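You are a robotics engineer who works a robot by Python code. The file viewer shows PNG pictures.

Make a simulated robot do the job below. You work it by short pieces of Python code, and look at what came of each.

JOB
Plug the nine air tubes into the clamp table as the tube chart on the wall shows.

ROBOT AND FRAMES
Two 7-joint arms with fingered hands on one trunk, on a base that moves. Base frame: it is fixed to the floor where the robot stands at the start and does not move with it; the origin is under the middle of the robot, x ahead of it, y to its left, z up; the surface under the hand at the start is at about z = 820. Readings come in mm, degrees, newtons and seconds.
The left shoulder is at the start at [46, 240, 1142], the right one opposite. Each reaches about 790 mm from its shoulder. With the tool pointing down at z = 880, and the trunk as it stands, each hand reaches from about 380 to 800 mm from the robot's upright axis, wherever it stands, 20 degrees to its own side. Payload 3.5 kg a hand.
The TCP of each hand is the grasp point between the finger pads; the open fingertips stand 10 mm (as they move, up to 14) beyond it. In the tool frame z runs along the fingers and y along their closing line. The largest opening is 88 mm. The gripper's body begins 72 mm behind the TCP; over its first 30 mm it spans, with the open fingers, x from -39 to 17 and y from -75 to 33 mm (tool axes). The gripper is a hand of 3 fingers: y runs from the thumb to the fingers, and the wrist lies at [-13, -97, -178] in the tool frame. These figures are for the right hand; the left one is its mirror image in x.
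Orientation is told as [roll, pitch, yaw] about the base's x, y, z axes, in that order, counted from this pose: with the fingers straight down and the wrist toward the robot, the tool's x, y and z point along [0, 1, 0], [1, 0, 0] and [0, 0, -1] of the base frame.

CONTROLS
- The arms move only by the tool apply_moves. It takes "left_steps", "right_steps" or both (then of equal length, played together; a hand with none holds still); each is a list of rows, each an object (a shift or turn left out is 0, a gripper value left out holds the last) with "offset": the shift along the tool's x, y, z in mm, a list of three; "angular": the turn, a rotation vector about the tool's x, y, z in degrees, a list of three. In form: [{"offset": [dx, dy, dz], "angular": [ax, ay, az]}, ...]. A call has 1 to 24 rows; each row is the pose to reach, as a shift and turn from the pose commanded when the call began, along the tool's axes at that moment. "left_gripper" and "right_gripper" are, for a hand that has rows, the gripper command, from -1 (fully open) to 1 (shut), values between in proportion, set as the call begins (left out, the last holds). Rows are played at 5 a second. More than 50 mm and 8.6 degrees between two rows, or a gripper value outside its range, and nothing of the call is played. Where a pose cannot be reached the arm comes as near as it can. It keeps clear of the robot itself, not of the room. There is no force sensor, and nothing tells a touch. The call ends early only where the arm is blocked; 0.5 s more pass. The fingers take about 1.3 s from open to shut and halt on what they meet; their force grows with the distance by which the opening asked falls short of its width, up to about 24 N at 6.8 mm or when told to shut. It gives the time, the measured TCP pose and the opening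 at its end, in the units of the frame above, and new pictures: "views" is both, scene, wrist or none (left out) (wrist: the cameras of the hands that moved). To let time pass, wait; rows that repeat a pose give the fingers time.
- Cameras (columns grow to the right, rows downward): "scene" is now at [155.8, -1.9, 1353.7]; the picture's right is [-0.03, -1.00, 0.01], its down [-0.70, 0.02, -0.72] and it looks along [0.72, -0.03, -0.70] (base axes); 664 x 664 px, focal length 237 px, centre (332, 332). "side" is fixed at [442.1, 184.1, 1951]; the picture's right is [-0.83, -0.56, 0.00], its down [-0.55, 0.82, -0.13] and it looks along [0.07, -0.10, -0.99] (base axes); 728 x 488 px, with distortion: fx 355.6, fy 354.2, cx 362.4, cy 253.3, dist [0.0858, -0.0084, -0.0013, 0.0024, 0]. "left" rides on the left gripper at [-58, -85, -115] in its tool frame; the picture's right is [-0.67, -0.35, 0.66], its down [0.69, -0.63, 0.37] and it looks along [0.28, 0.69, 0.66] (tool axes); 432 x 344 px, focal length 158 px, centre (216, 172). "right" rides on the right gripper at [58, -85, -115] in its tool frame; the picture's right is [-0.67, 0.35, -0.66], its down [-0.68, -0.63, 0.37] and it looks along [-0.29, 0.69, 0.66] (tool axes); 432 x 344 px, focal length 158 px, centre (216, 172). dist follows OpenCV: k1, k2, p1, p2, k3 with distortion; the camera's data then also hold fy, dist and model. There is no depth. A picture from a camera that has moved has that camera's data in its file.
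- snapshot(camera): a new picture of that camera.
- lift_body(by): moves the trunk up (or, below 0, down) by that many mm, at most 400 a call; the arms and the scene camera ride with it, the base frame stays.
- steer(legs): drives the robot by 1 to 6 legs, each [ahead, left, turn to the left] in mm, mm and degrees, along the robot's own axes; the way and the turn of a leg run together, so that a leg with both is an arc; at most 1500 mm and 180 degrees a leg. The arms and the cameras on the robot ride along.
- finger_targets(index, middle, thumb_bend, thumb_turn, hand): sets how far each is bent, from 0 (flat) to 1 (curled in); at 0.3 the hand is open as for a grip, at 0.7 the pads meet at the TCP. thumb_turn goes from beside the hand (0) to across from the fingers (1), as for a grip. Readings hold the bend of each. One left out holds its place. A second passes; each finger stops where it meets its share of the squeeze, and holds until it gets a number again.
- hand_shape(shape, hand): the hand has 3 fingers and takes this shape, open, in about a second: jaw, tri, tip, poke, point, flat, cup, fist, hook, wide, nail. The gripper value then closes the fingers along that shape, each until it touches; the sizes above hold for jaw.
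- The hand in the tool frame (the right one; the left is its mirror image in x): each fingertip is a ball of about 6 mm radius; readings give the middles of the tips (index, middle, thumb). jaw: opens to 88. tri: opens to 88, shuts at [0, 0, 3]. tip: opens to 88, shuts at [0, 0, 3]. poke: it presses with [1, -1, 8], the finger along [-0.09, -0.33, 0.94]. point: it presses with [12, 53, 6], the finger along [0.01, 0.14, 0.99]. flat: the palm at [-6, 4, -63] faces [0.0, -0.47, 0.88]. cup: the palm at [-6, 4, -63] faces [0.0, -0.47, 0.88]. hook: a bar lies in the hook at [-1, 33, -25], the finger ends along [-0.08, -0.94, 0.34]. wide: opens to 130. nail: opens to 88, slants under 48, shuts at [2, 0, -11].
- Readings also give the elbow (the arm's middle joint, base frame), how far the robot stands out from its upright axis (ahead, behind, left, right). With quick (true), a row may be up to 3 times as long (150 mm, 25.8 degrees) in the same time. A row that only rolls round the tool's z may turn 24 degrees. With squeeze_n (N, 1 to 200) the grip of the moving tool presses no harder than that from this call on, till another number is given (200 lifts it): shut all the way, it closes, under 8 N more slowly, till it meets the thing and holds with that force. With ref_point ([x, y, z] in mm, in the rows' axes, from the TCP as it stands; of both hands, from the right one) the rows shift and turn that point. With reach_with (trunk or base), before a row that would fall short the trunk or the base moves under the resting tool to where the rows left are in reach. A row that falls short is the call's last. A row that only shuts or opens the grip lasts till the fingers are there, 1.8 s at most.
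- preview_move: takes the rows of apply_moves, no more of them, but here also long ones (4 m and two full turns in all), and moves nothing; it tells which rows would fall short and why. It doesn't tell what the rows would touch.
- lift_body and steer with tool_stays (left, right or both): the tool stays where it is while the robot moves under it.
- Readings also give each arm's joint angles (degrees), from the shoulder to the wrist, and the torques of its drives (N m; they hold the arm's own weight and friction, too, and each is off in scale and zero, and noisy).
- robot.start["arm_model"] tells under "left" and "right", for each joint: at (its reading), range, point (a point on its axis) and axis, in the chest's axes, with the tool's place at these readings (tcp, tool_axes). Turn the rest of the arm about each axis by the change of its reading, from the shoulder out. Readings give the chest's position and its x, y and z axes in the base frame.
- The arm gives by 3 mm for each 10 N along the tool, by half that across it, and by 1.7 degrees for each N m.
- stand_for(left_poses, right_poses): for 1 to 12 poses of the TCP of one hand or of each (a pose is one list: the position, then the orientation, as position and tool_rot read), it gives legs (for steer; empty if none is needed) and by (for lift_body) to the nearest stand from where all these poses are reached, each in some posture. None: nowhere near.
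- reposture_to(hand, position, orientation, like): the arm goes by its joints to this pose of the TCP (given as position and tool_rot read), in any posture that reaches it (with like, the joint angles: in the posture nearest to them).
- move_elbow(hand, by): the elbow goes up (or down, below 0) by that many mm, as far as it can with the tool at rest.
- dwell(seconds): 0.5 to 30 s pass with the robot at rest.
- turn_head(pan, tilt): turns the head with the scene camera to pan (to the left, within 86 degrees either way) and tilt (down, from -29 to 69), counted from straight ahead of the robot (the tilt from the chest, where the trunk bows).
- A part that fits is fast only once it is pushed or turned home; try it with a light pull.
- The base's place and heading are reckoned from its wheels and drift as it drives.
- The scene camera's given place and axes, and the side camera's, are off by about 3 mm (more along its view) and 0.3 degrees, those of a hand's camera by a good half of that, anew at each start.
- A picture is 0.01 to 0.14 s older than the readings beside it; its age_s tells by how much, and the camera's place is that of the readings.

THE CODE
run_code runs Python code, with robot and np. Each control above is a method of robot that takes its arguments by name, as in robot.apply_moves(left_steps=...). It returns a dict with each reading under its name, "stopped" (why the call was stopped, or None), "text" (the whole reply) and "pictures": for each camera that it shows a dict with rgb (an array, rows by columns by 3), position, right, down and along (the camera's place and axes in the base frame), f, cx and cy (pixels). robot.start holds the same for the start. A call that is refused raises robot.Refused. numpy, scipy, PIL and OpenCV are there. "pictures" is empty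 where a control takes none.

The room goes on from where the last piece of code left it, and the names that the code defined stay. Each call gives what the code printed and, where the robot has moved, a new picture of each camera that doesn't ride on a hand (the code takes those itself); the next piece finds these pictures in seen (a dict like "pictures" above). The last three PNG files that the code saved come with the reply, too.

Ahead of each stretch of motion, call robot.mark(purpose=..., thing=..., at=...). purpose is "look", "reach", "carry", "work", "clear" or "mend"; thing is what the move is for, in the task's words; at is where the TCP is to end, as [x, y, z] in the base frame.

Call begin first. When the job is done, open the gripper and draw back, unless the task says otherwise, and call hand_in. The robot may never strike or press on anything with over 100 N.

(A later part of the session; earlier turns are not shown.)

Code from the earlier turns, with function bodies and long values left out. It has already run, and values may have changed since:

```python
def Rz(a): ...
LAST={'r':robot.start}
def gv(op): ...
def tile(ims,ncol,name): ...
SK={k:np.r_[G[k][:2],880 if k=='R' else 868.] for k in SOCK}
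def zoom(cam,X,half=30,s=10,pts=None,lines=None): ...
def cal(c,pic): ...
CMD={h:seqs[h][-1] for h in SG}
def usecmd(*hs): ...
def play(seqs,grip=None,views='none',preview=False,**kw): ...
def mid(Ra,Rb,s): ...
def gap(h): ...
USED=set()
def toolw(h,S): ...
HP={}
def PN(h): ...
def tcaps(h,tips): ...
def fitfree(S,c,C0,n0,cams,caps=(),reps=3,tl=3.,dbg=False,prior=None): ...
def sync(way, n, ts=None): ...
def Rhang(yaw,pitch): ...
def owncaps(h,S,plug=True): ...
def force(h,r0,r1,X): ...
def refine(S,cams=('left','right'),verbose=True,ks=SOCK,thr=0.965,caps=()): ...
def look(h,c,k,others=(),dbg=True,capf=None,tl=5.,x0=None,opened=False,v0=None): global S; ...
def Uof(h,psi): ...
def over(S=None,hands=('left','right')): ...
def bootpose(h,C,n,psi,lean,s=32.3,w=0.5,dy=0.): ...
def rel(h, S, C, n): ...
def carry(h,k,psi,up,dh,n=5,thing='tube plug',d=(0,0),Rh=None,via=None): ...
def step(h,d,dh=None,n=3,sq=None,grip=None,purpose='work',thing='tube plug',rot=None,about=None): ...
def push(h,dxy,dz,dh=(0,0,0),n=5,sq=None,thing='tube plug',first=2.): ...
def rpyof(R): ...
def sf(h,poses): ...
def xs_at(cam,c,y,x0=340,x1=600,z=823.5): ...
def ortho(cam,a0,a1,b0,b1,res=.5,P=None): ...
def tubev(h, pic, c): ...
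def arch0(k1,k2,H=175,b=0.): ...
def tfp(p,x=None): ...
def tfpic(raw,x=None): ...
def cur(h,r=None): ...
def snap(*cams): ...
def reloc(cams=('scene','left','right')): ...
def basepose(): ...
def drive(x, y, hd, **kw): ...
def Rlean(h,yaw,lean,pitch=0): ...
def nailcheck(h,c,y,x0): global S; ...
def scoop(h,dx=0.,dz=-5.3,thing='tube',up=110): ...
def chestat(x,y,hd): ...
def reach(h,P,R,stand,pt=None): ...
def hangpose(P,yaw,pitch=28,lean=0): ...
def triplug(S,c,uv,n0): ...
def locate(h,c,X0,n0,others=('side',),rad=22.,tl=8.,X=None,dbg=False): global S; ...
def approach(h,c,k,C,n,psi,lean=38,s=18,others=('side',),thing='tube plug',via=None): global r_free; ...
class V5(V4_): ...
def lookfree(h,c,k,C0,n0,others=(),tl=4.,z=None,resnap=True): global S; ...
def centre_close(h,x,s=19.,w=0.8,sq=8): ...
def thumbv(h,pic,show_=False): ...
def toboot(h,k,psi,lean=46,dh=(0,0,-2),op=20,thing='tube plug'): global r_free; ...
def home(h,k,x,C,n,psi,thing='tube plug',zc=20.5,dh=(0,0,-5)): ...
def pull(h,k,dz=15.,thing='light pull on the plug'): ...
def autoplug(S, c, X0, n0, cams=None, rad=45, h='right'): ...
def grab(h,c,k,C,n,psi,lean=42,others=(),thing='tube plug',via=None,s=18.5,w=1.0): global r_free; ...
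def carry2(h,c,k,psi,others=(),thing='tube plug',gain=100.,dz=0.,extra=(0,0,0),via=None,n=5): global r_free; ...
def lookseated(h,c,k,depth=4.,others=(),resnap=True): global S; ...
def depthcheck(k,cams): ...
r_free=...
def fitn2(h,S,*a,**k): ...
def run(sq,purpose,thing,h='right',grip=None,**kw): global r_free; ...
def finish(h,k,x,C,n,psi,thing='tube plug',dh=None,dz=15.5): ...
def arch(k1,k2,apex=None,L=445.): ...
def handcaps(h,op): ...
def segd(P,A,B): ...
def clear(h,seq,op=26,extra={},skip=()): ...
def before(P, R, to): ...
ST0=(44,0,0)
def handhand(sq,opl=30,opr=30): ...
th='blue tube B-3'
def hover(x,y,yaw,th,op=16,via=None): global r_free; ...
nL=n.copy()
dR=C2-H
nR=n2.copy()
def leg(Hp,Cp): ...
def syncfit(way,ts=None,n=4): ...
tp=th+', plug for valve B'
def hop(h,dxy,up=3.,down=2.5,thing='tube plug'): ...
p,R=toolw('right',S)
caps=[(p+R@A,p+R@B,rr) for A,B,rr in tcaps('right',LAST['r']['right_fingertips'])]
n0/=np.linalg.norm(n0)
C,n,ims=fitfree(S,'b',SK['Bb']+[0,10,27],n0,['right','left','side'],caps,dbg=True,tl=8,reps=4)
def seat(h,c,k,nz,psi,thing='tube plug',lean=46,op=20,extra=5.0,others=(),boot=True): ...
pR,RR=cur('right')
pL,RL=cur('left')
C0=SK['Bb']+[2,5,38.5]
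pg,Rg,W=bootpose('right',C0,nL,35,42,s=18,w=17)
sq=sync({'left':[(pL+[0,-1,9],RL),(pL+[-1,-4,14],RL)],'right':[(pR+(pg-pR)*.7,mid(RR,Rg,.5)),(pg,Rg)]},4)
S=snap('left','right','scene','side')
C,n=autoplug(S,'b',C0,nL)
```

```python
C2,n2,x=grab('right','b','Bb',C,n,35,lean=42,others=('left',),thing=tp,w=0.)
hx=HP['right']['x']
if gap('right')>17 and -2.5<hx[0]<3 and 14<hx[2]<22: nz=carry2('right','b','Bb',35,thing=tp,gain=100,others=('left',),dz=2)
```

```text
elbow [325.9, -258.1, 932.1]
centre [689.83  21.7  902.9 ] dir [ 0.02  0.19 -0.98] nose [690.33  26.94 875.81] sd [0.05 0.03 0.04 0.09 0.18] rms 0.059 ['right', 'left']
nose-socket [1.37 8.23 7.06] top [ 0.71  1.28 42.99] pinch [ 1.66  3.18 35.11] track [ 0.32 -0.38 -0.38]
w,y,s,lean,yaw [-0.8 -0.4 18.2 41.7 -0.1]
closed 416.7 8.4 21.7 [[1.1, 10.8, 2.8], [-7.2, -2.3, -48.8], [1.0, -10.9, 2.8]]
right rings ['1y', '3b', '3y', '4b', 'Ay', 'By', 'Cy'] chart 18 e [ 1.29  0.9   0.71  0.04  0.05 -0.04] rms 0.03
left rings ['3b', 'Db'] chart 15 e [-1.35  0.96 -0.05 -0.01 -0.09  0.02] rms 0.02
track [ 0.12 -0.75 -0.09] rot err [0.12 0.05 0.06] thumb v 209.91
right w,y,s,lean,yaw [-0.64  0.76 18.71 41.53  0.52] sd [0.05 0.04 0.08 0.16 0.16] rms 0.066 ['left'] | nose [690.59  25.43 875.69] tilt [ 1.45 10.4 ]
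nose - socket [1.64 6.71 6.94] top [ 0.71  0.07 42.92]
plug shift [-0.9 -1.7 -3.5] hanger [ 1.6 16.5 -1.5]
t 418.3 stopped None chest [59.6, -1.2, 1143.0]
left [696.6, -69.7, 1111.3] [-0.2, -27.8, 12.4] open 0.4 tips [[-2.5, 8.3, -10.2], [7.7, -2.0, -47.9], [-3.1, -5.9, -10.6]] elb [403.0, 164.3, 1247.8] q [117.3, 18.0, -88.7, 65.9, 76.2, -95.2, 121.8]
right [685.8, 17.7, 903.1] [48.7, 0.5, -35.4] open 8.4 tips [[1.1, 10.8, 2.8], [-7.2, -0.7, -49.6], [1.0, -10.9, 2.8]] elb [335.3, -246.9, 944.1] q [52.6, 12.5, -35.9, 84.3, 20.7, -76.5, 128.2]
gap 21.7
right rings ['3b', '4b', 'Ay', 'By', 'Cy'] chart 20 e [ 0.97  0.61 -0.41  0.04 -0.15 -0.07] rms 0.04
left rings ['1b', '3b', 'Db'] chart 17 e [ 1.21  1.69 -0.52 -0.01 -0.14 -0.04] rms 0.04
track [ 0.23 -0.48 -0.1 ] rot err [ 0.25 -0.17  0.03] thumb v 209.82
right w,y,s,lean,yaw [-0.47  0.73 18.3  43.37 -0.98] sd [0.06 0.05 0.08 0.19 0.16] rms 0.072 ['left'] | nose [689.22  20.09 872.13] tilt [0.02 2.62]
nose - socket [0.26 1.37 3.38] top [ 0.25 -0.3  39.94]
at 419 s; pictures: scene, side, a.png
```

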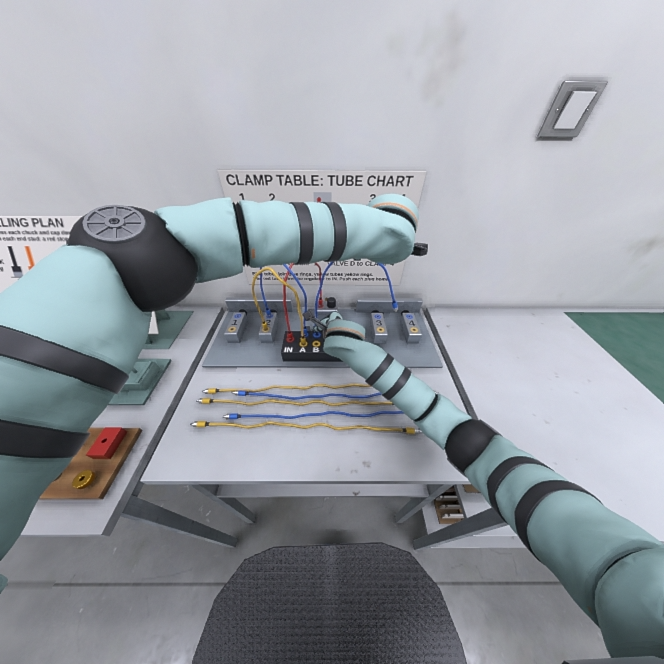

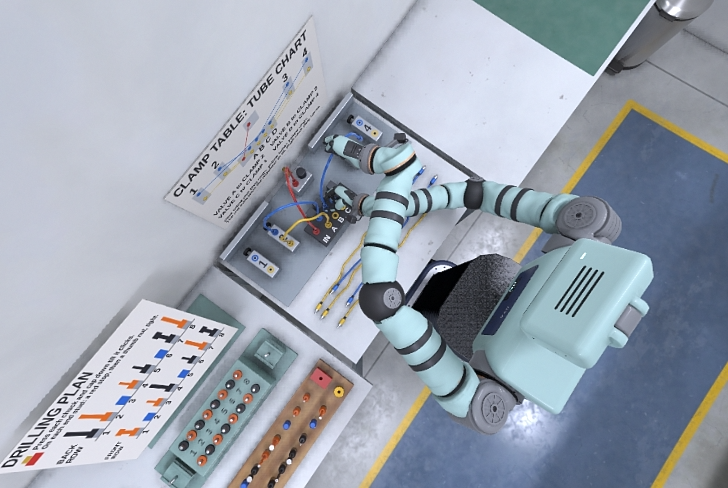

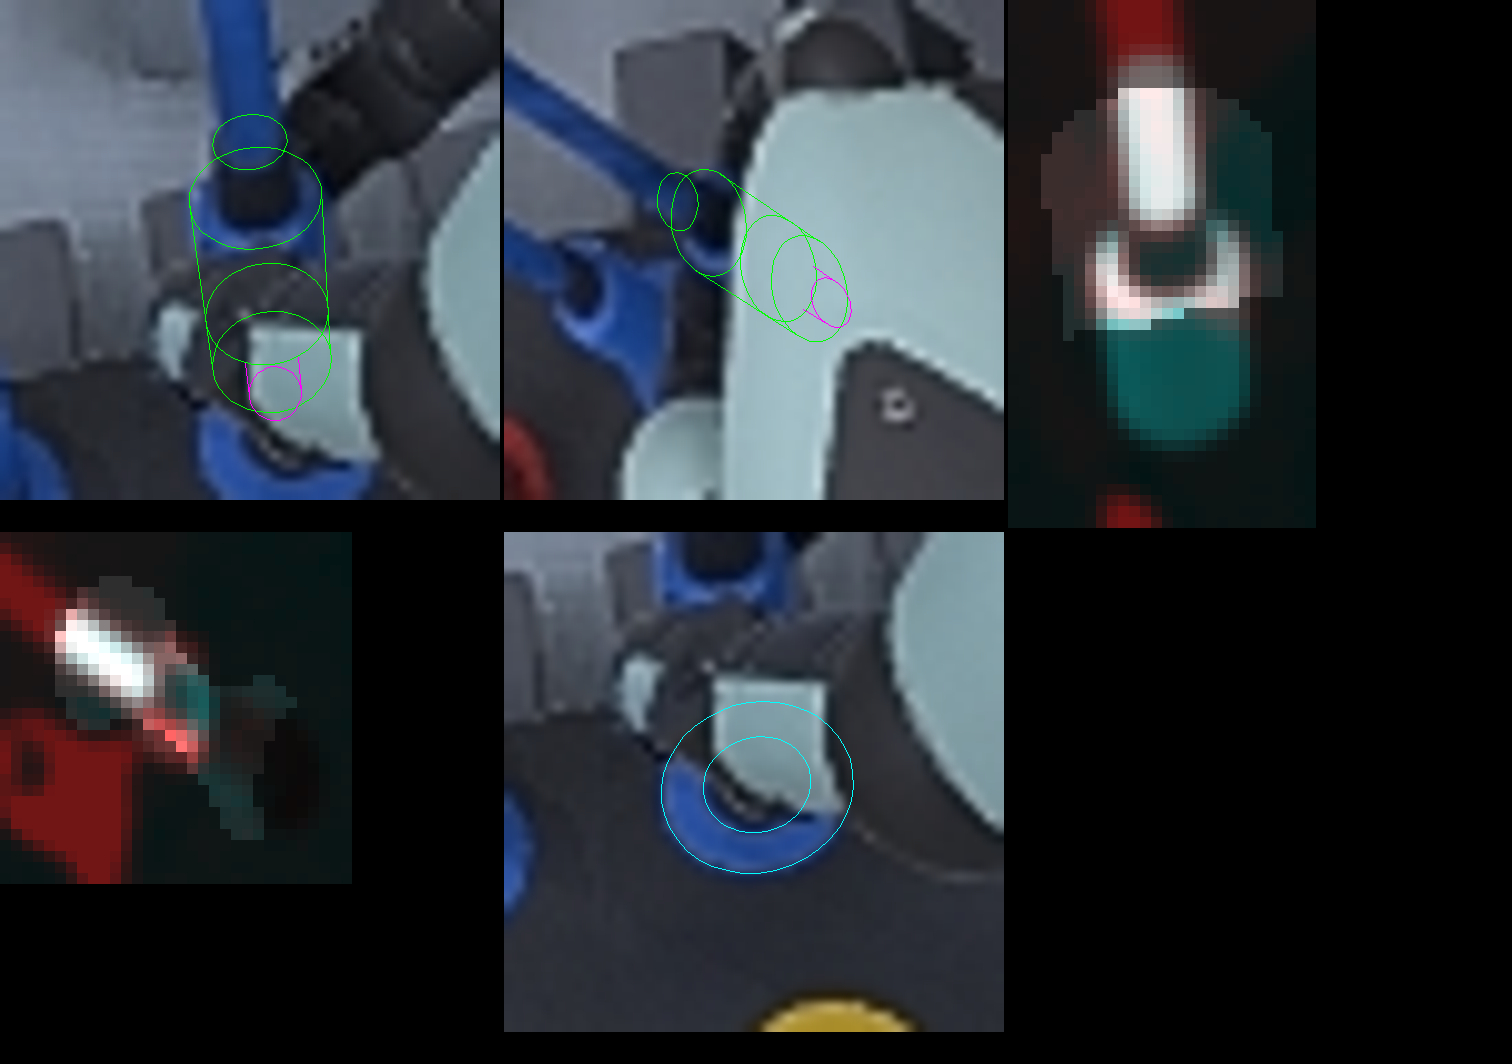

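```python
nz2=look('right','b','Bb',x0=HP['right']['x'],tl=8.)
nzm=(nz+nz2)/2+[.3,0,0];print(nzm)
ok=seat('right','b','Bb',nzm,35,thing=tp);print(ok)
```

```text
right rings ['3b', '4b', 'Ay', 'By', 'Cy'] chart 20 e [ 0.9   0.65 -0.42  0.04 -0.18 -0.06] rms 0.04
track [-0.06 -0.51  0.05] rot err [ 0.26 -0.21  0.04] thumb v 209.85
right w,y,s,lean,yaw [-0.51  0.67 17.78 43.79 -0.15] sd [0.06 0.05 0.14 0.27 0.39] rms 0.067 [] | nose [689.32  19.97 872.79] tilt [0.97 2.49]
nose - socket [0.37 1.25 4.04] top [-0.25 -0.34 40.6 ]
[0.6 1.3 3.7]
t 420.0 F [-2.5 -1.2  5.3] gap 19.8
right rings ['3b', '3y', '4b', '4y', 'Ay', 'By', 'Cy'] chart 17 e [ 0.81  0.41  0.08  0.04 -0.11 -0.  ] rms 0.04
track [ 0.34 -0.66  1.67] rot err [ 0.34 -0.34  0.05] thumb v 209.13
right w,y,s,lean,yaw [ 0.01  1.4  17.15 44.17 -0.13] sd [0.05 0.04 0.14 0.22 0.36] rms 0.058 [] | nose [690.17  18.66 866.36] tilt [1.34 2.87]
nose - socket [ 1.22 -0.05 -2.39] top [ 0.36 -1.88 34.16]
True
at 422 s; pictures: scene, side, a.png
```

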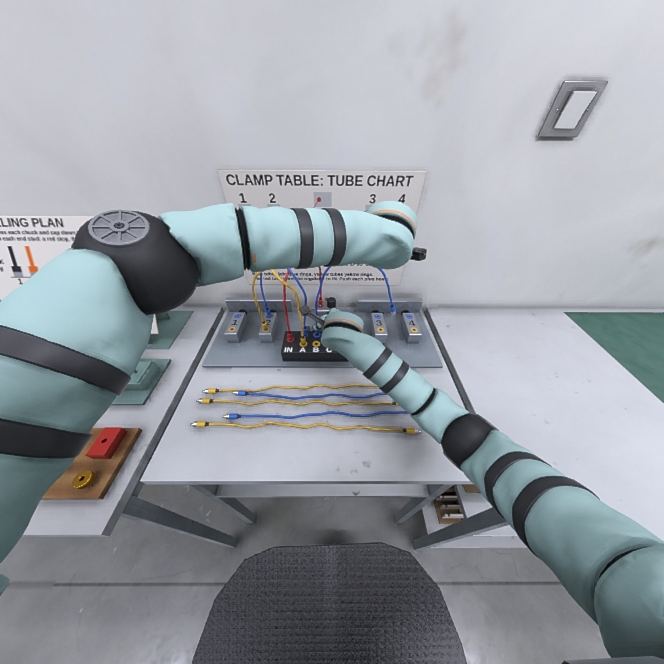

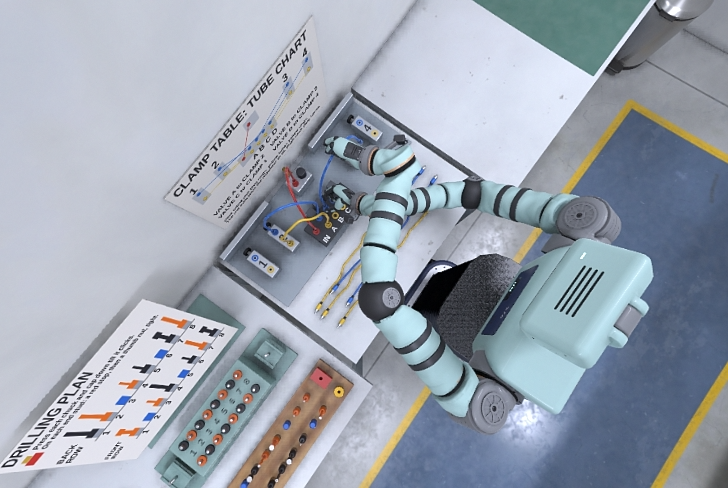

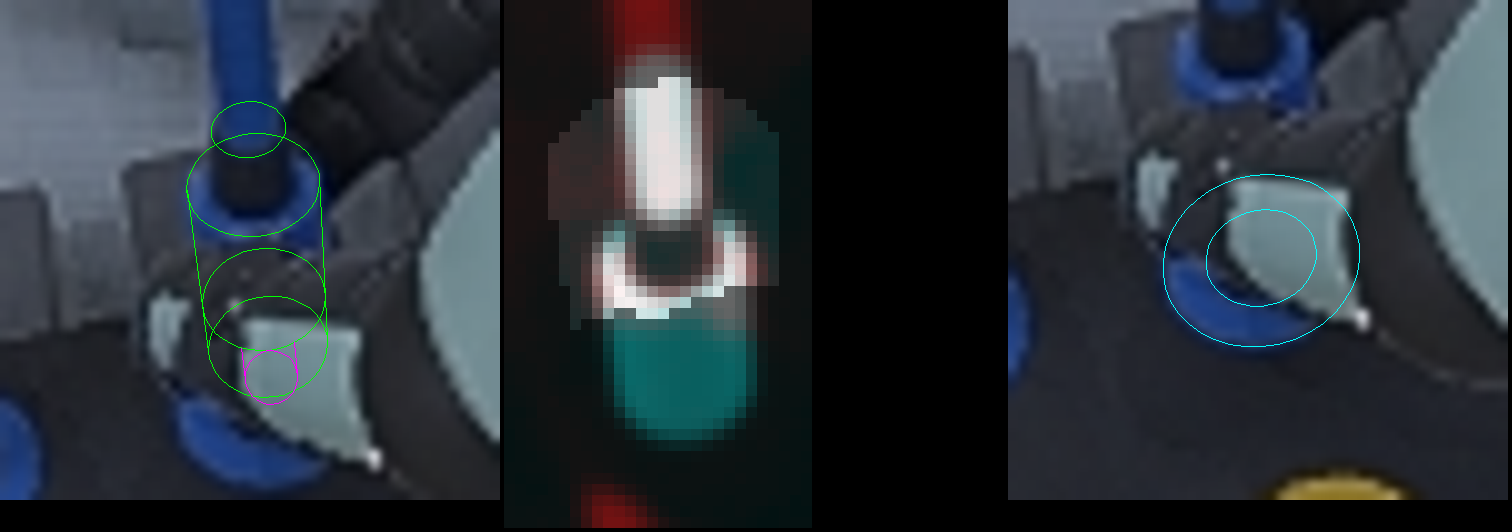

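```python
C,n,x=lookseated('right','b','Bb')
```

```text
start tilt -1.0
centre [690.18  18.13 892.58] dir [-0.05  0.02 -1.  ] nose [688.93  18.72 865.01] sd [0.07 0.03 0.13 0.09 0.17] rms 0.055 ['right']
nose-socket [-0.   0.  -3.7] boot [ 1.9 -0.9 38.8] pinch [-0.5 -0.8 38.8] track [-0.2 -0.3 -0.3]
w,y,s,lean,yaw [ 1.3  2.1 32.1 45.1 -2.8]
at 422 s; pictures: a.png
```

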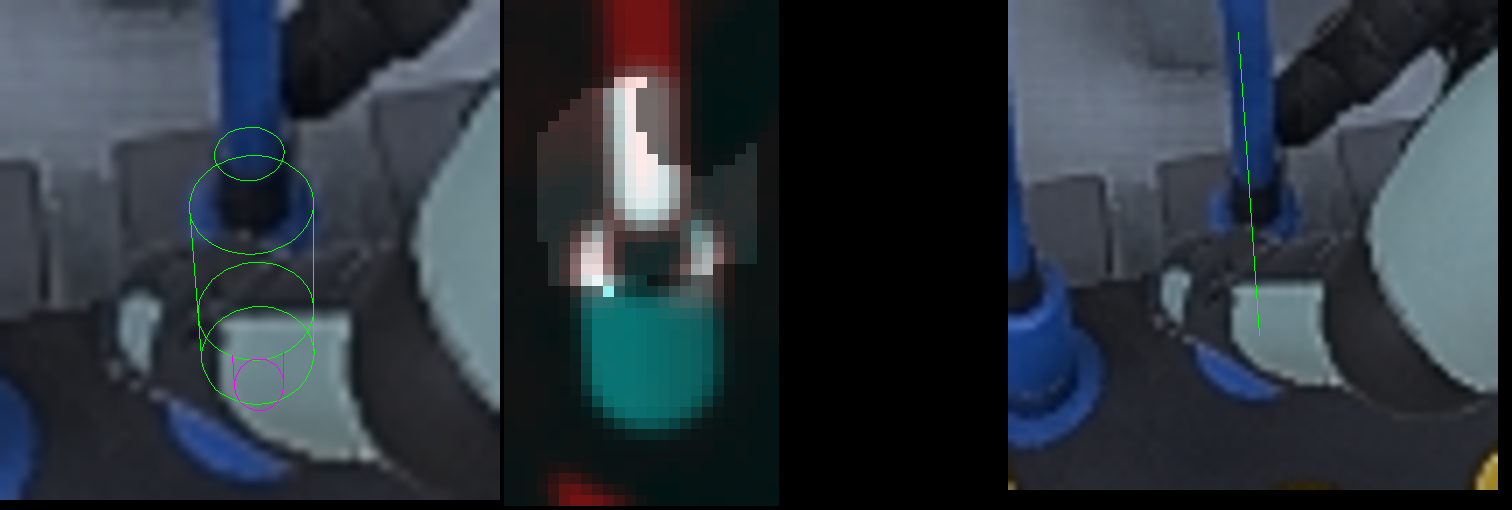

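```python
print(finish('right','Bb',x,C,n,35,thing=tp))
```

```text
closed 423.4 0.2 13.9 [[2.0, 3.8, 4.5], [-7.7, -3.3, -43.6], [1.0, -10.1, 3.9]]
t 425.9 None pos [684.1, 15.5, 899.3] cmd [687.8  16.9 891.7] F [ 1.5 -2.1 23. ] gap 14.0 [[1.0, 4.8, 3.9], [-6.9, -1.5, -48.8], [-0.3, -9.1, 3.8]]
pinch [-1.2 -1.6 30. ] thumb v 206.8 F [ 0.4 -2.6 22.9] gap 14.0
t 427.2 None pos [687.4, 16.6, 903.8] cmd [687.6  16.7 907.2] F [-0.3 -0.8 -8.1] gap 14.0 [[1.0, 4.8, 3.9], [-6.9, -1.5, -48.8], [-0.3, -9.1, 3.8]]
pinch [ 0.8 -0.5 34.1] thumb v 207.0 F [-0.1 -0.6 -8.1] gap 14.0
True
at 427 s; pictures: scene, side, a.png
```

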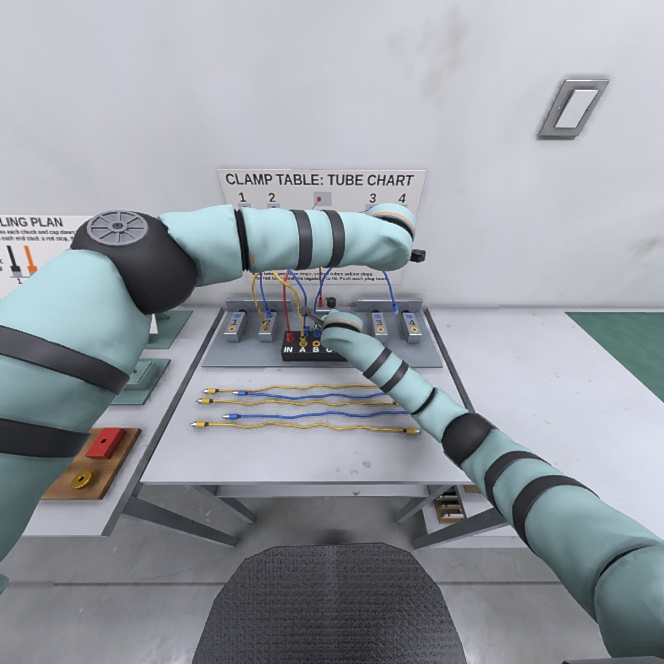

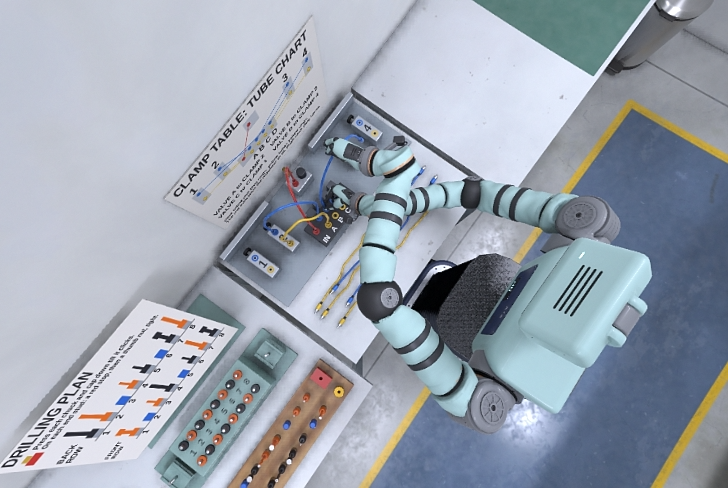

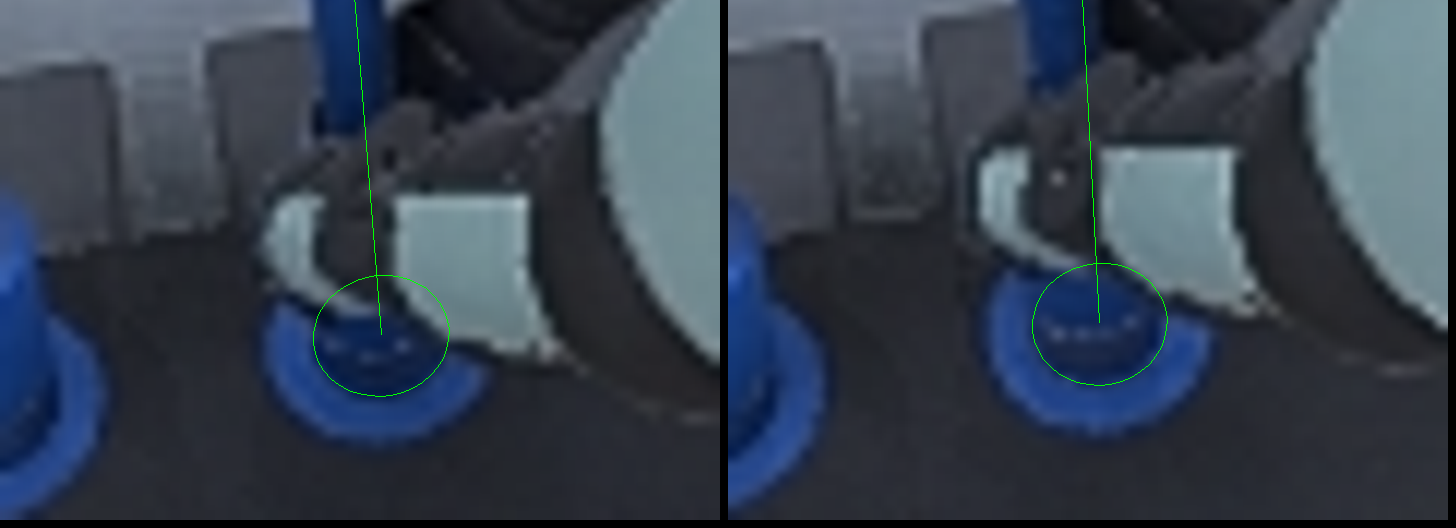

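```python
USED.add('Bb')
def hang(): p,R=cur('left');return p+R@PN('left')
def legclear(sq,ds,op=30,fixed=None):
    out=[]
    for i in range(len(sq['right'])):
        Hh=sq['left'][i][0]+sq['left'][i][1]@PN('left');p,R=sq['right'][i];Q=sq['left'][i][1]@CMD['left'][1].T
        Ls=[leg(Hh,Hh+Q@d) for d in ds]+([leg(Hh,SK[fixed]+[0,0,26])] if fixed else [])
        out.append([int(min(segd(L,p+R@A,p+R@B).min()-r_-4 for A,B,r_ in handcaps('right',op))) for L in Ls])
    print('leg clearance',np.array(out).T.tolist())
usecmd('left','right');pR,RR=cur('right');pL,RL=cur('left');H=hang();print(H)
yaw=17;Q=Rz(yaw-12);C0=SK['3b']+[3,-20,39];n0=Q@nR;H1=C0-Q@dR;print(H1,reach('left',H1,Rhang(yaw,28),ST0,PN('left')))
pg,Rg,W=bootpose('right',C0,n0,35,42,s=18,w=38);U=Uof('right',35)
way={'left':[(pL,RL),hangpose(H+(H1-H)*[.55,.5,.4],15),hangpose(H1,yaw),hangpose(H1,yaw)],
     'right':[(pR-30*U+[0,0,6],RR),(np.array([660,-110,928.]),mid(RR,Rg,.3)),(np.array([700,-215,928.]),mid(RR,Rg,.8)),(pg,Rg)]}
sq=syncfit(way,[0,.16,.45,.76,1],10)
sq={'right':[(pR+[0,0,-3],RR)]*1+sq['right'],'left':[(pL,RL)]*1+sq['left']}
clear('right',sq['right'],30);handhand(sq,4,30);legclear(sq,[dR],fixed='Bb');print(pg,W,play(sq,preview=True)['text'][:300])
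```

```text
[ 689.4  -75.7 1109. ]
[ 739.6  -75.5 1066.7] (0.0, 570, 18)
right clearance (mm,row,part) {'R': (54.3, 0.3, 0), 'Ab': (21.0, 0.3, 0), 'Ay': (20.6, 1, 0)}
hand-hand (50.9, 9, 9, 9)
leg clearance [[122, 122, 113, 95, 78, 61, 53, 50, 46, 36, 31, 29], [11, 12, 25, 48, 83, 118, 143, 151, 148, 138, 129, 124]]
[ 742.7 -222.2  918.2] [ 0.6  0.8 -0.2] every row is in reach
left fingertips at the last pose, as now bent (base frame): [[748.0, -73.0, 1071.0], [719.0, -70.0, 1100.0], [736.0, -74.0, 1065.0]]
right fingertips at the last pose, as now bent (base frame): [[748.0, -222.0, 915.0], [712.0, -243.0, 950.0], [736.0, -215.0, 911.0]]
at 427 s; pictures: scene, side
```

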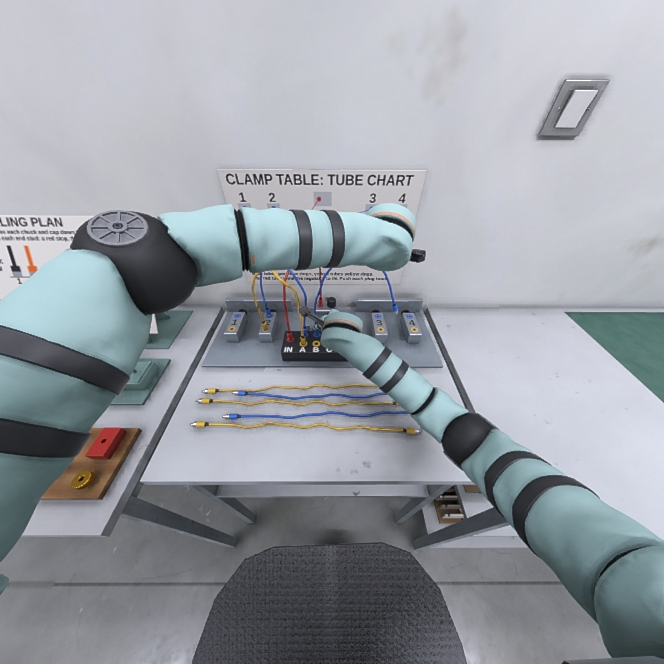

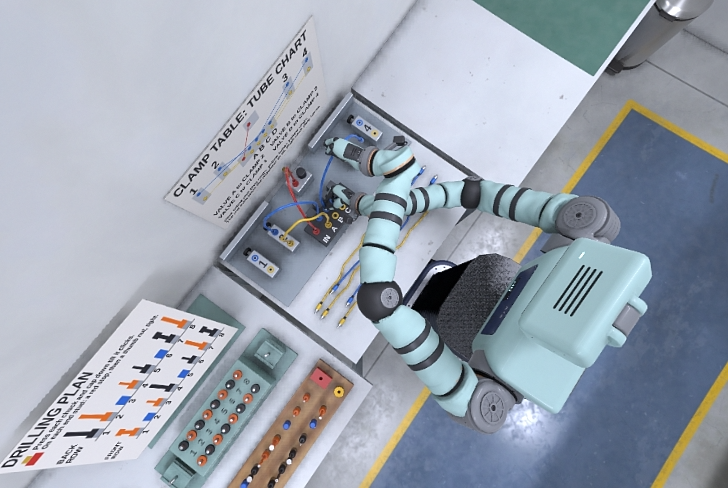

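```python
tp=th+', plug for clamp 3'
r=run(sq,'reach',tp,grip={'right':gv(34)})
```

```text
t 430.6 stopped None chest [60.0, -2.3, 1143.5]
left [744.9, -69.6, 1058.5] [0.0, -27.9, 16.9] open 0.2 tips [[-3.7, 8.5, -10.4], [7.8, -1.6, -49.7], [-1.9, -4.5, -11.2]] elb [397.7, 119.9, 1198.9] q [111.4, 6.8, -91.2, 43.2, 70.0, -85.8, 114.9]
right [741.2, -222.0, 916.8] [36.5, -15.2, -35.1] open 33.0 tips [[-0.6, 23.5, 3.5], [-7.4, -2.3, -39.9], [0.0, -23.8, 3.5]] elb [317.1, -379.0, 973.1] q [48.4, 37.5, -28.2, 85.5, 27.8, -63.6, 102.8]
left gap 13.1
at 431 s; pictures: scene, side
```

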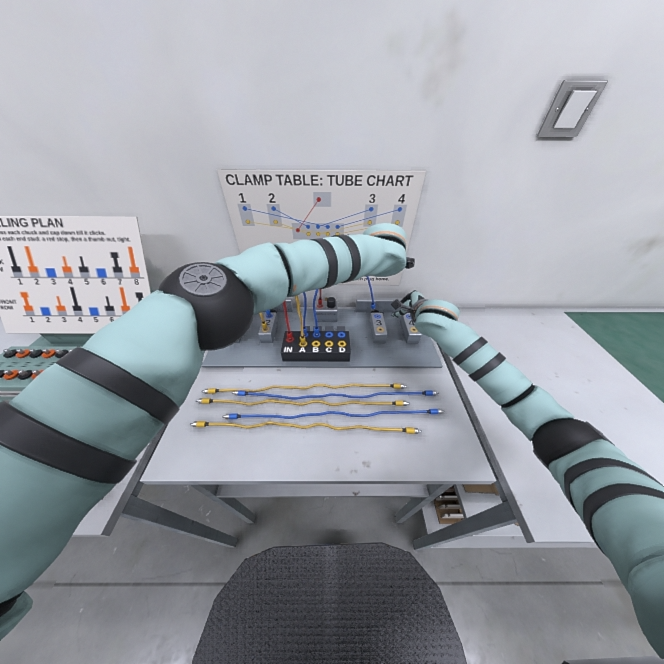

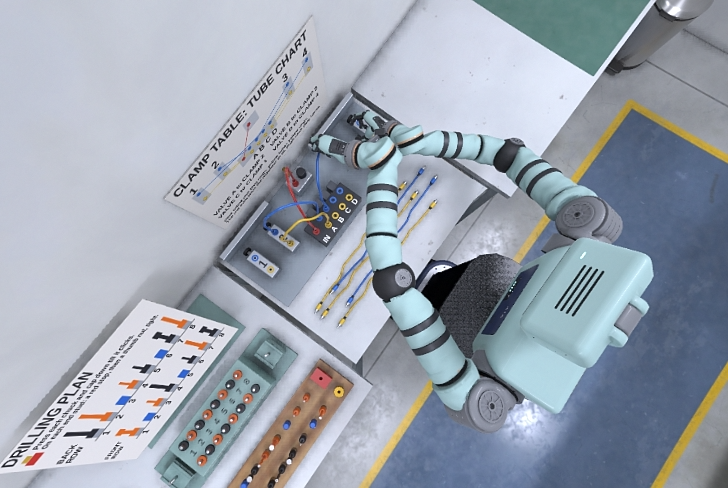

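```python
S=over();refine(S,['left','right','scene'],verbose=False);C,n=autoplug(S,'b',C0,n0);print(C-SK['3b']);x=rel('right',S,C,n)
```

```text
tri [ 791.5 -162.1  888.5] [2.3 0.7 1.7] ['scene', 'left', 'right']
centre [ 796.01 -160.74  887.16] dir [ 0.16 -0.2  -0.97] nose [ 800.53 -166.17  860.48] sd [0.06 0.02 0.08 0.06 0.11] rms 0.052 ['scene', 'left', 'right']
[31.6 11.3 18.4]
w,y,s,lean,yaw [80.3  0.4 40.6 49.6 -0.9]
at 431 s; pictures: b.png, a.png
```

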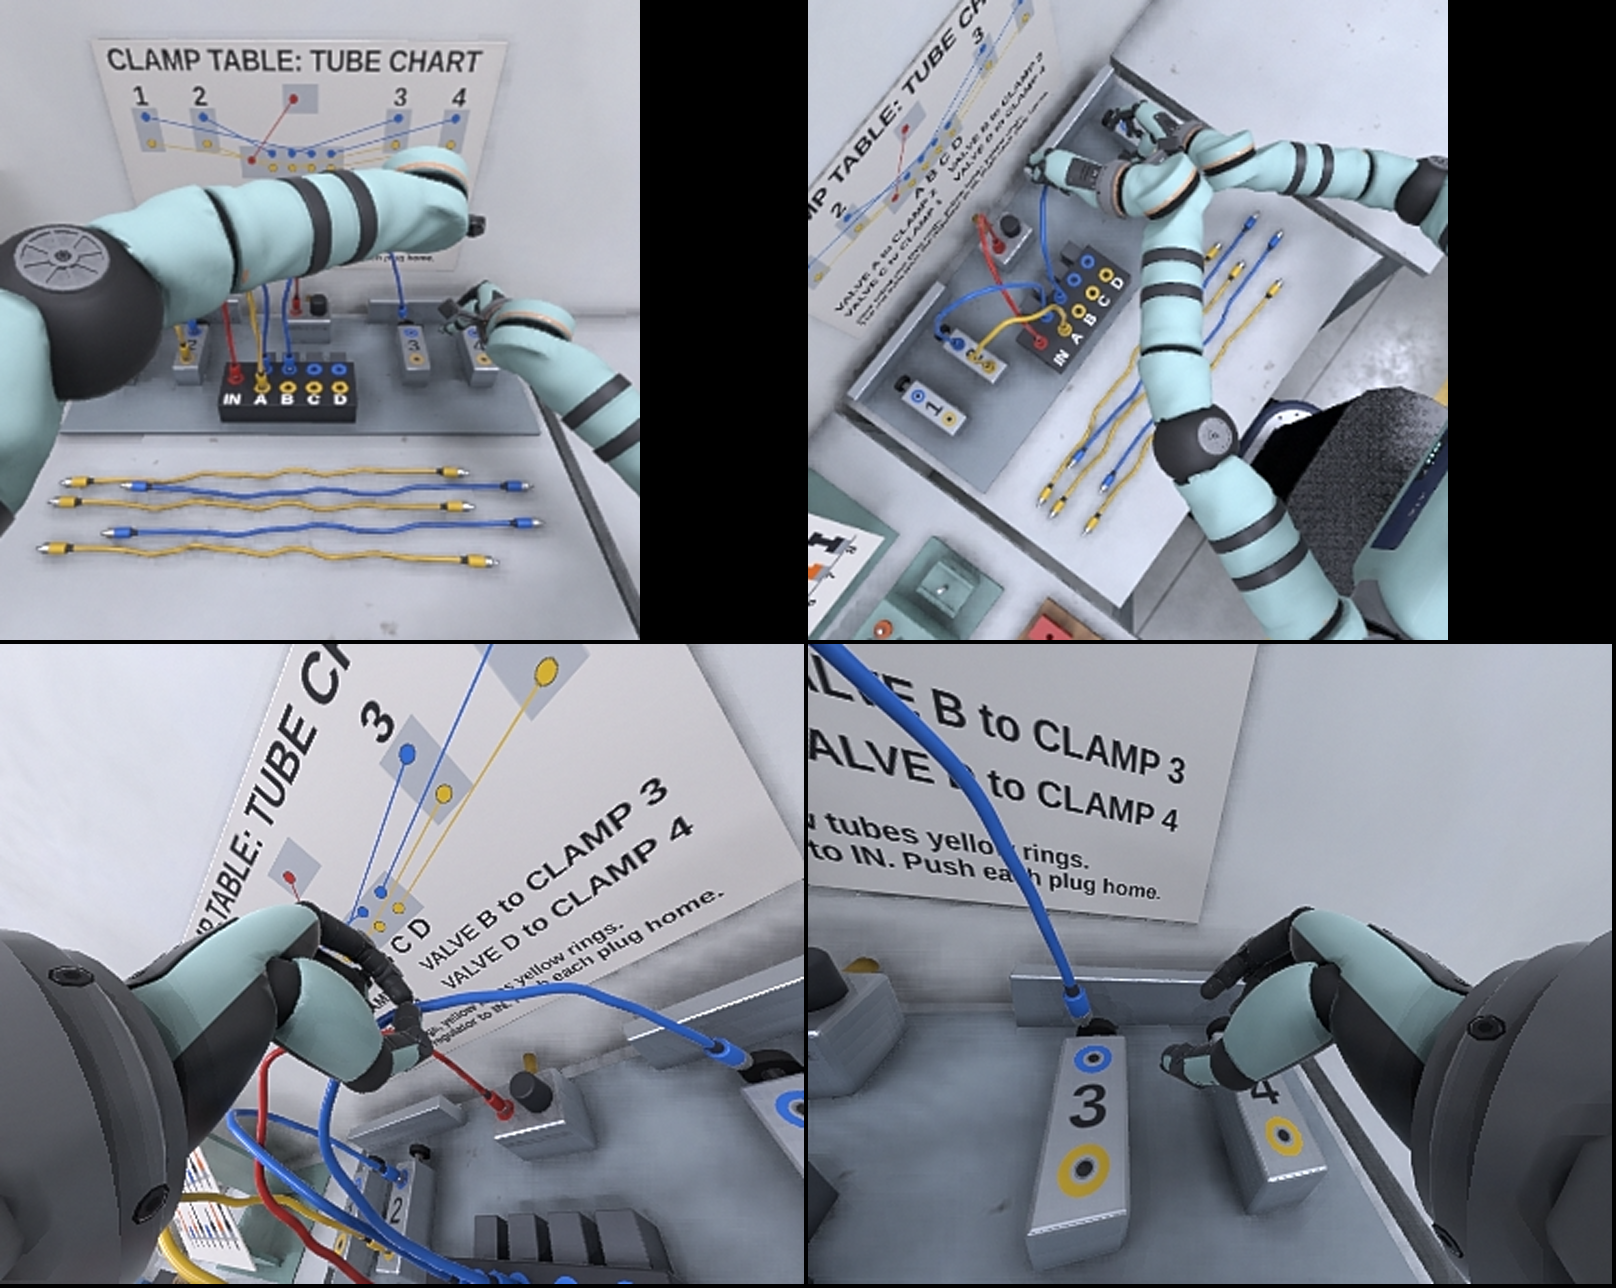

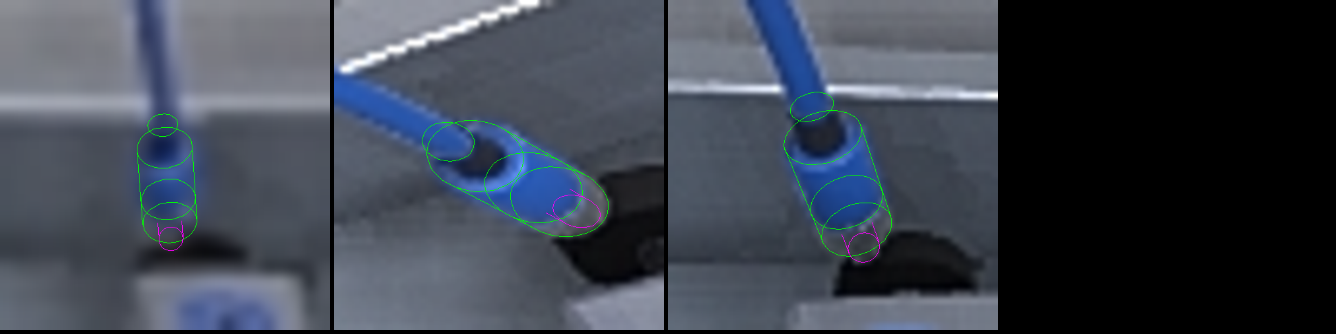

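```python
usecmd('left','right');H=hang();H1=np.array([721,-89,1083.])
sq=sync({'left':[hangpose(H+[-4,-3,11],17),hangpose(H1,16)]},4)
r=run(sq,'carry',tp,h='left')
```

```text
t 432.1 stopped None chest [60.0, -2.4, 1143.5]
left [726.0, -82.4, 1073.5] [0.0, -27.8, 16.1] open 0.2 tips [[-3.7, 8.5, -10.4], [7.8, -1.6, -49.7], [-1.9, -4.5, -11.2]] elb [396.7, 122.4, 1212.3] q [113.3, 8.0, -89.4, 48.5, 71.9, -90.7, 117.6]
right [741.3, -222.2, 916.6] [36.5, -15.2, -35.1] open 33.0 tips [[-0.6, 23.5, 3.5], [-7.4, -2.3, -39.9], [0.0, -23.8, 3.5]] elb [318.1, -378.2, 972.1] q [48.4, 37.5, -28.2, 85.4, 27.8, -63.5, 102.8]
left gap 13.1
at 432 s; pictures: scene, side
```

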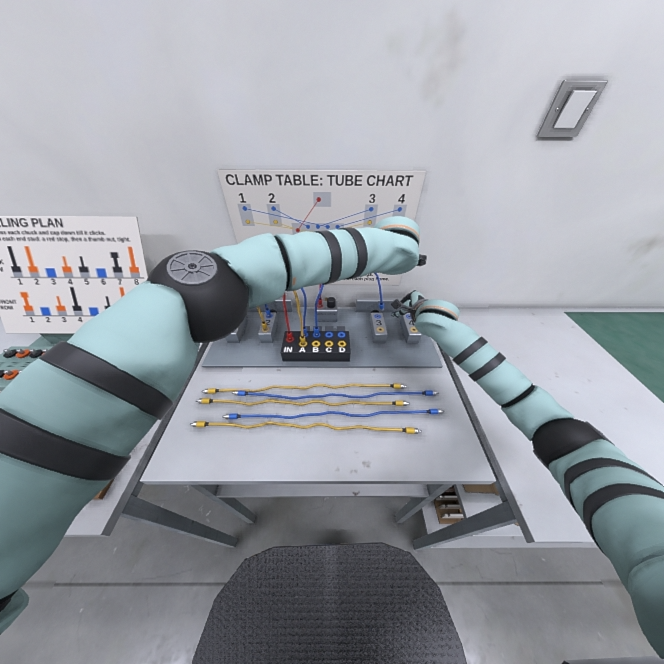

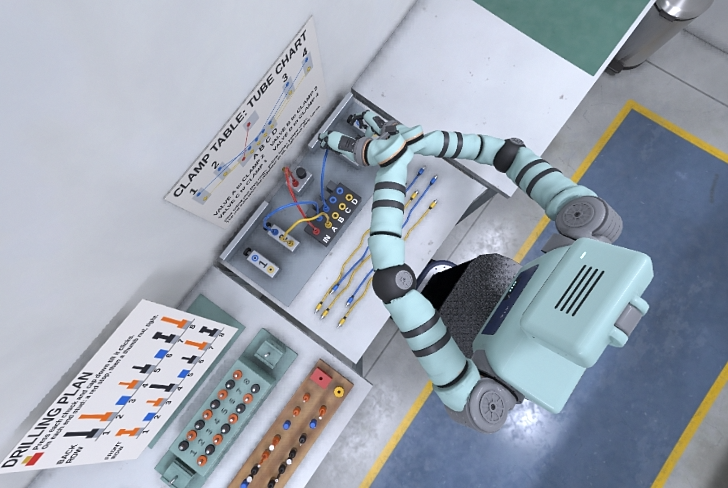

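```python
def findplug(c,k,C0,n0):
    global S
    S=snap('scene','side','left','right');refine(S,['left','right','scene'],verbose=False);C,n=autoplug(S,c,C0,n0)
    if C is None: over(S);return None,None
    print('plug - socket',(C-SK[k]).round(1),'from hanger',(C-hang()).round(1));rel('right',S,C,n);return C,n
C,n=findplug('b','3b',C0,n0)
```

```text
tri [ 755.7 -187.8  909.5] [2.3 1.2 1.8] ['scene', 'left', 'right']
centre [ 760.09 -187.3   907.64] dir [ 0.11 -0.26 -0.96] nose [ 763.07 -194.34  881.12] sd [0.04 0.02 0.05 0.05 0.08] rms 0.05 ['scene', 'left', 'right']
plug - socket [ -4.3 -15.3  38.9] from hanger [  38.9 -101.  -175.3]
w,y,s,lean,yaw [36.6 -8.2 17.2 45.  -1.5]
at 434 s; pictures: a.png
```

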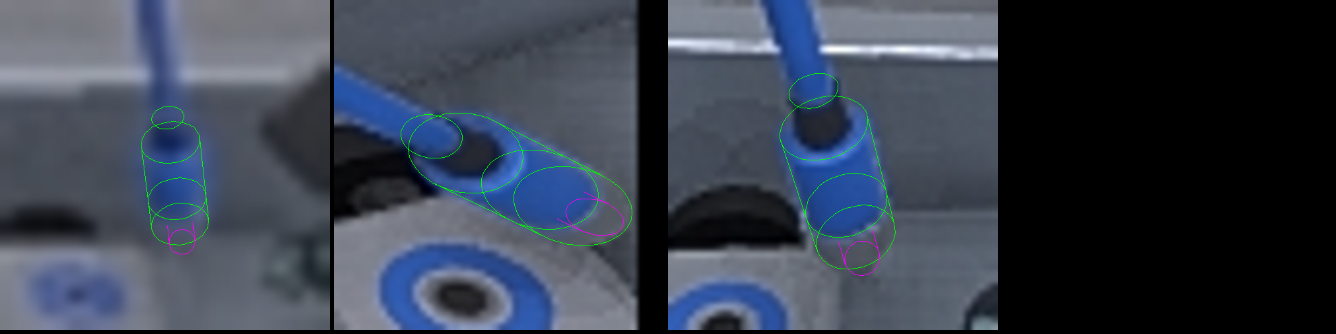

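```python
C2,n2,x=grab('right','b','3b',C,n,35,lean=42,others=('left',),thing=tp,w=0.)
```

```text
elbow [333.5, -356.5, 976.6]
centre [ 758.3  -188.51  907.68] dir [ 0.08 -0.27 -0.96] nose [ 760.44 -195.91  881.18] sd [0.03 0.02 0.04 0.06 0.1 ] rms 0.056 ['right', 'left']
nose-socket [ -3.93 -23.89  12.43] top [ -6.77 -14.07  47.57] pinch [ -4.63 -14.17  39.63] track [-0.23  0.81 -0.41]
w,y,s,lean,yaw [-2.5 -0.  18.5 40.7 -1.2]
closed 436.3 9.3 21.5 [[0.3, 9.6, 2.7], [-7.4, -3.2, -41.4], [0.4, -11.9, 2.6]]
right rings ['3b', '3y', '4y'] chart 11 e [-0.04  1.42 -0.23  0.02 -0.09 -0.12] rms 0.04
left rings ['3b'] chart 16 e [-0.33  0.82  0.31  0.15 -0.1  -0.04] rms 0.05
track [ 0.15 -0.14 -0.62] rot err [-0.43 -0.02  0.02] thumb v 212.55
right w,y,s,lean,yaw [-1.3  -1.47 15.81 40.44 -2.02] sd [0.04 0.04 0.08 0.12 0.13] rms 0.071 ['left'] | nose [ 758.3  -196.23  883.34] tilt [  3.66 -15.13]
nose - socket [ -6.07 -24.21  14.6 ] top [ -8.41 -14.55  49.82]
at 436 s; pictures: scene, side, a.png
```

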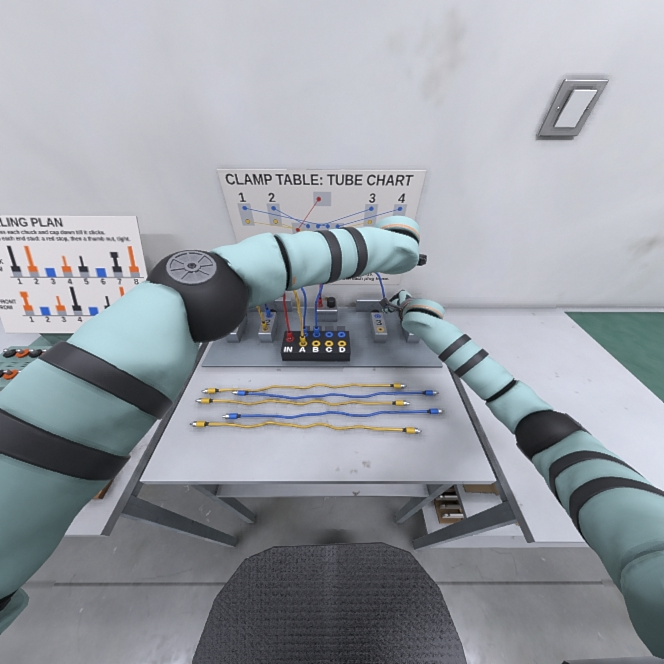

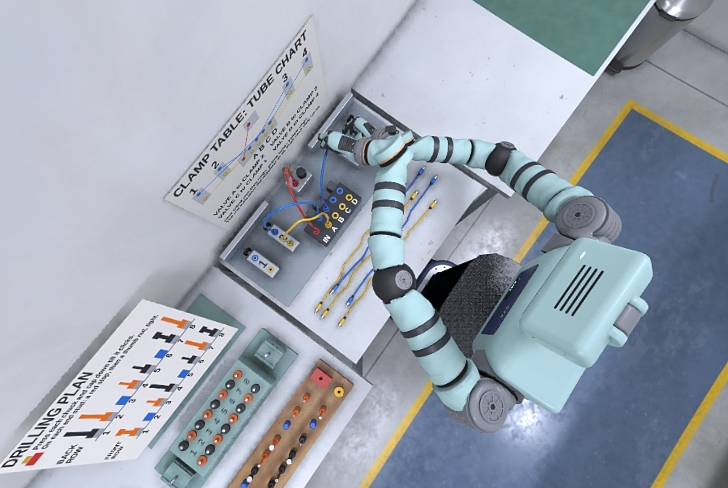

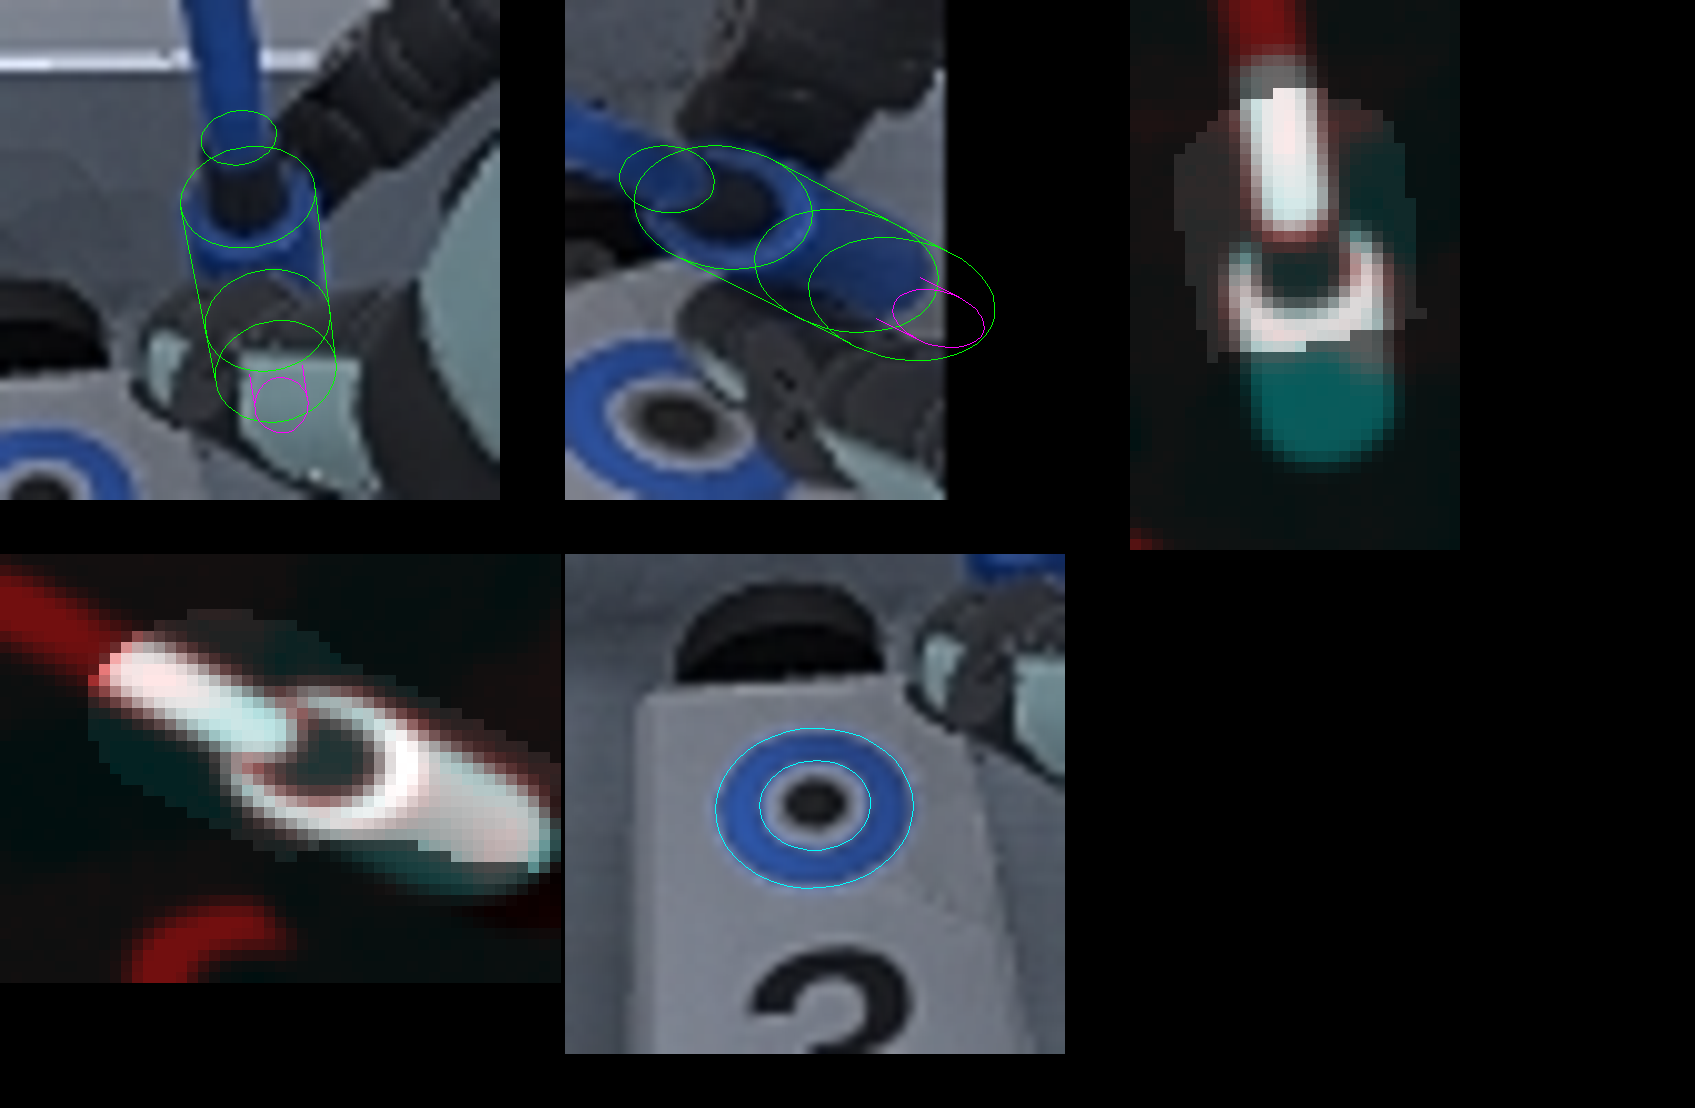

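```python
nz=carry2('right','b','3b',35,thing=tp,gain=85,others=('left',),dz=2)
```

```text
plug shift [  7.8  16.9 -10.6] hanger [13.3 -5.5 -8.6]
t 437.8 stopped None chest [60.3, -2.5, 1143.0]
left [741.1, -88.4, 1065.8] [0.1, -27.9, 16.2] open 0.2 tips [[-3.7, 8.5, -10.4], [7.8, -1.6, -49.7], [-1.9, -4.5, -11.2]] elb [388.1, 102.4, 1196.4] q [112.4, 3.2, -89.5, 38.5, 70.1, -85.4, 112.2]
right [763.9, -172.6, 898.2] [49.6, -2.2, -33.0] open 9.8 tips [[1.2, 8.8, 3.3], [-7.4, -1.7, -50.3], [-0.3, -10.0, 2.0]] elb [335.2, -353.9, 978.9] q [52.2, 33.1, -28.7, 73.5, 38.5, -49.4, 99.3]
gap 18.9
right rings [] chart 11 e [ 0.58  0.37 -0.06  0.   -0.17 -0.03] rms 0.04
left rings ['1b'] chart 15 e [-1.15  0.99 -0.07  0.14 -0.03 -0.03] rms 0.03
track [ 0.06  0.26 -0.27] rot err [-0.05 -0.18  0.16] thumb v 211.7
right w,y,s,lean,yaw [-1.34 -1.22 16.15 40.24 -2.12] sd [0.04 0.04 0.08 0.13 0.15] rms 0.058 ['left'] | nose [ 764.55 -171.95  871.46] tilt [-0.01 -0.17]
nose - socket [0.18 0.08 2.71] top [ 0.19  0.18 39.31]
at 438 s; pictures: scene, side, a.png
```

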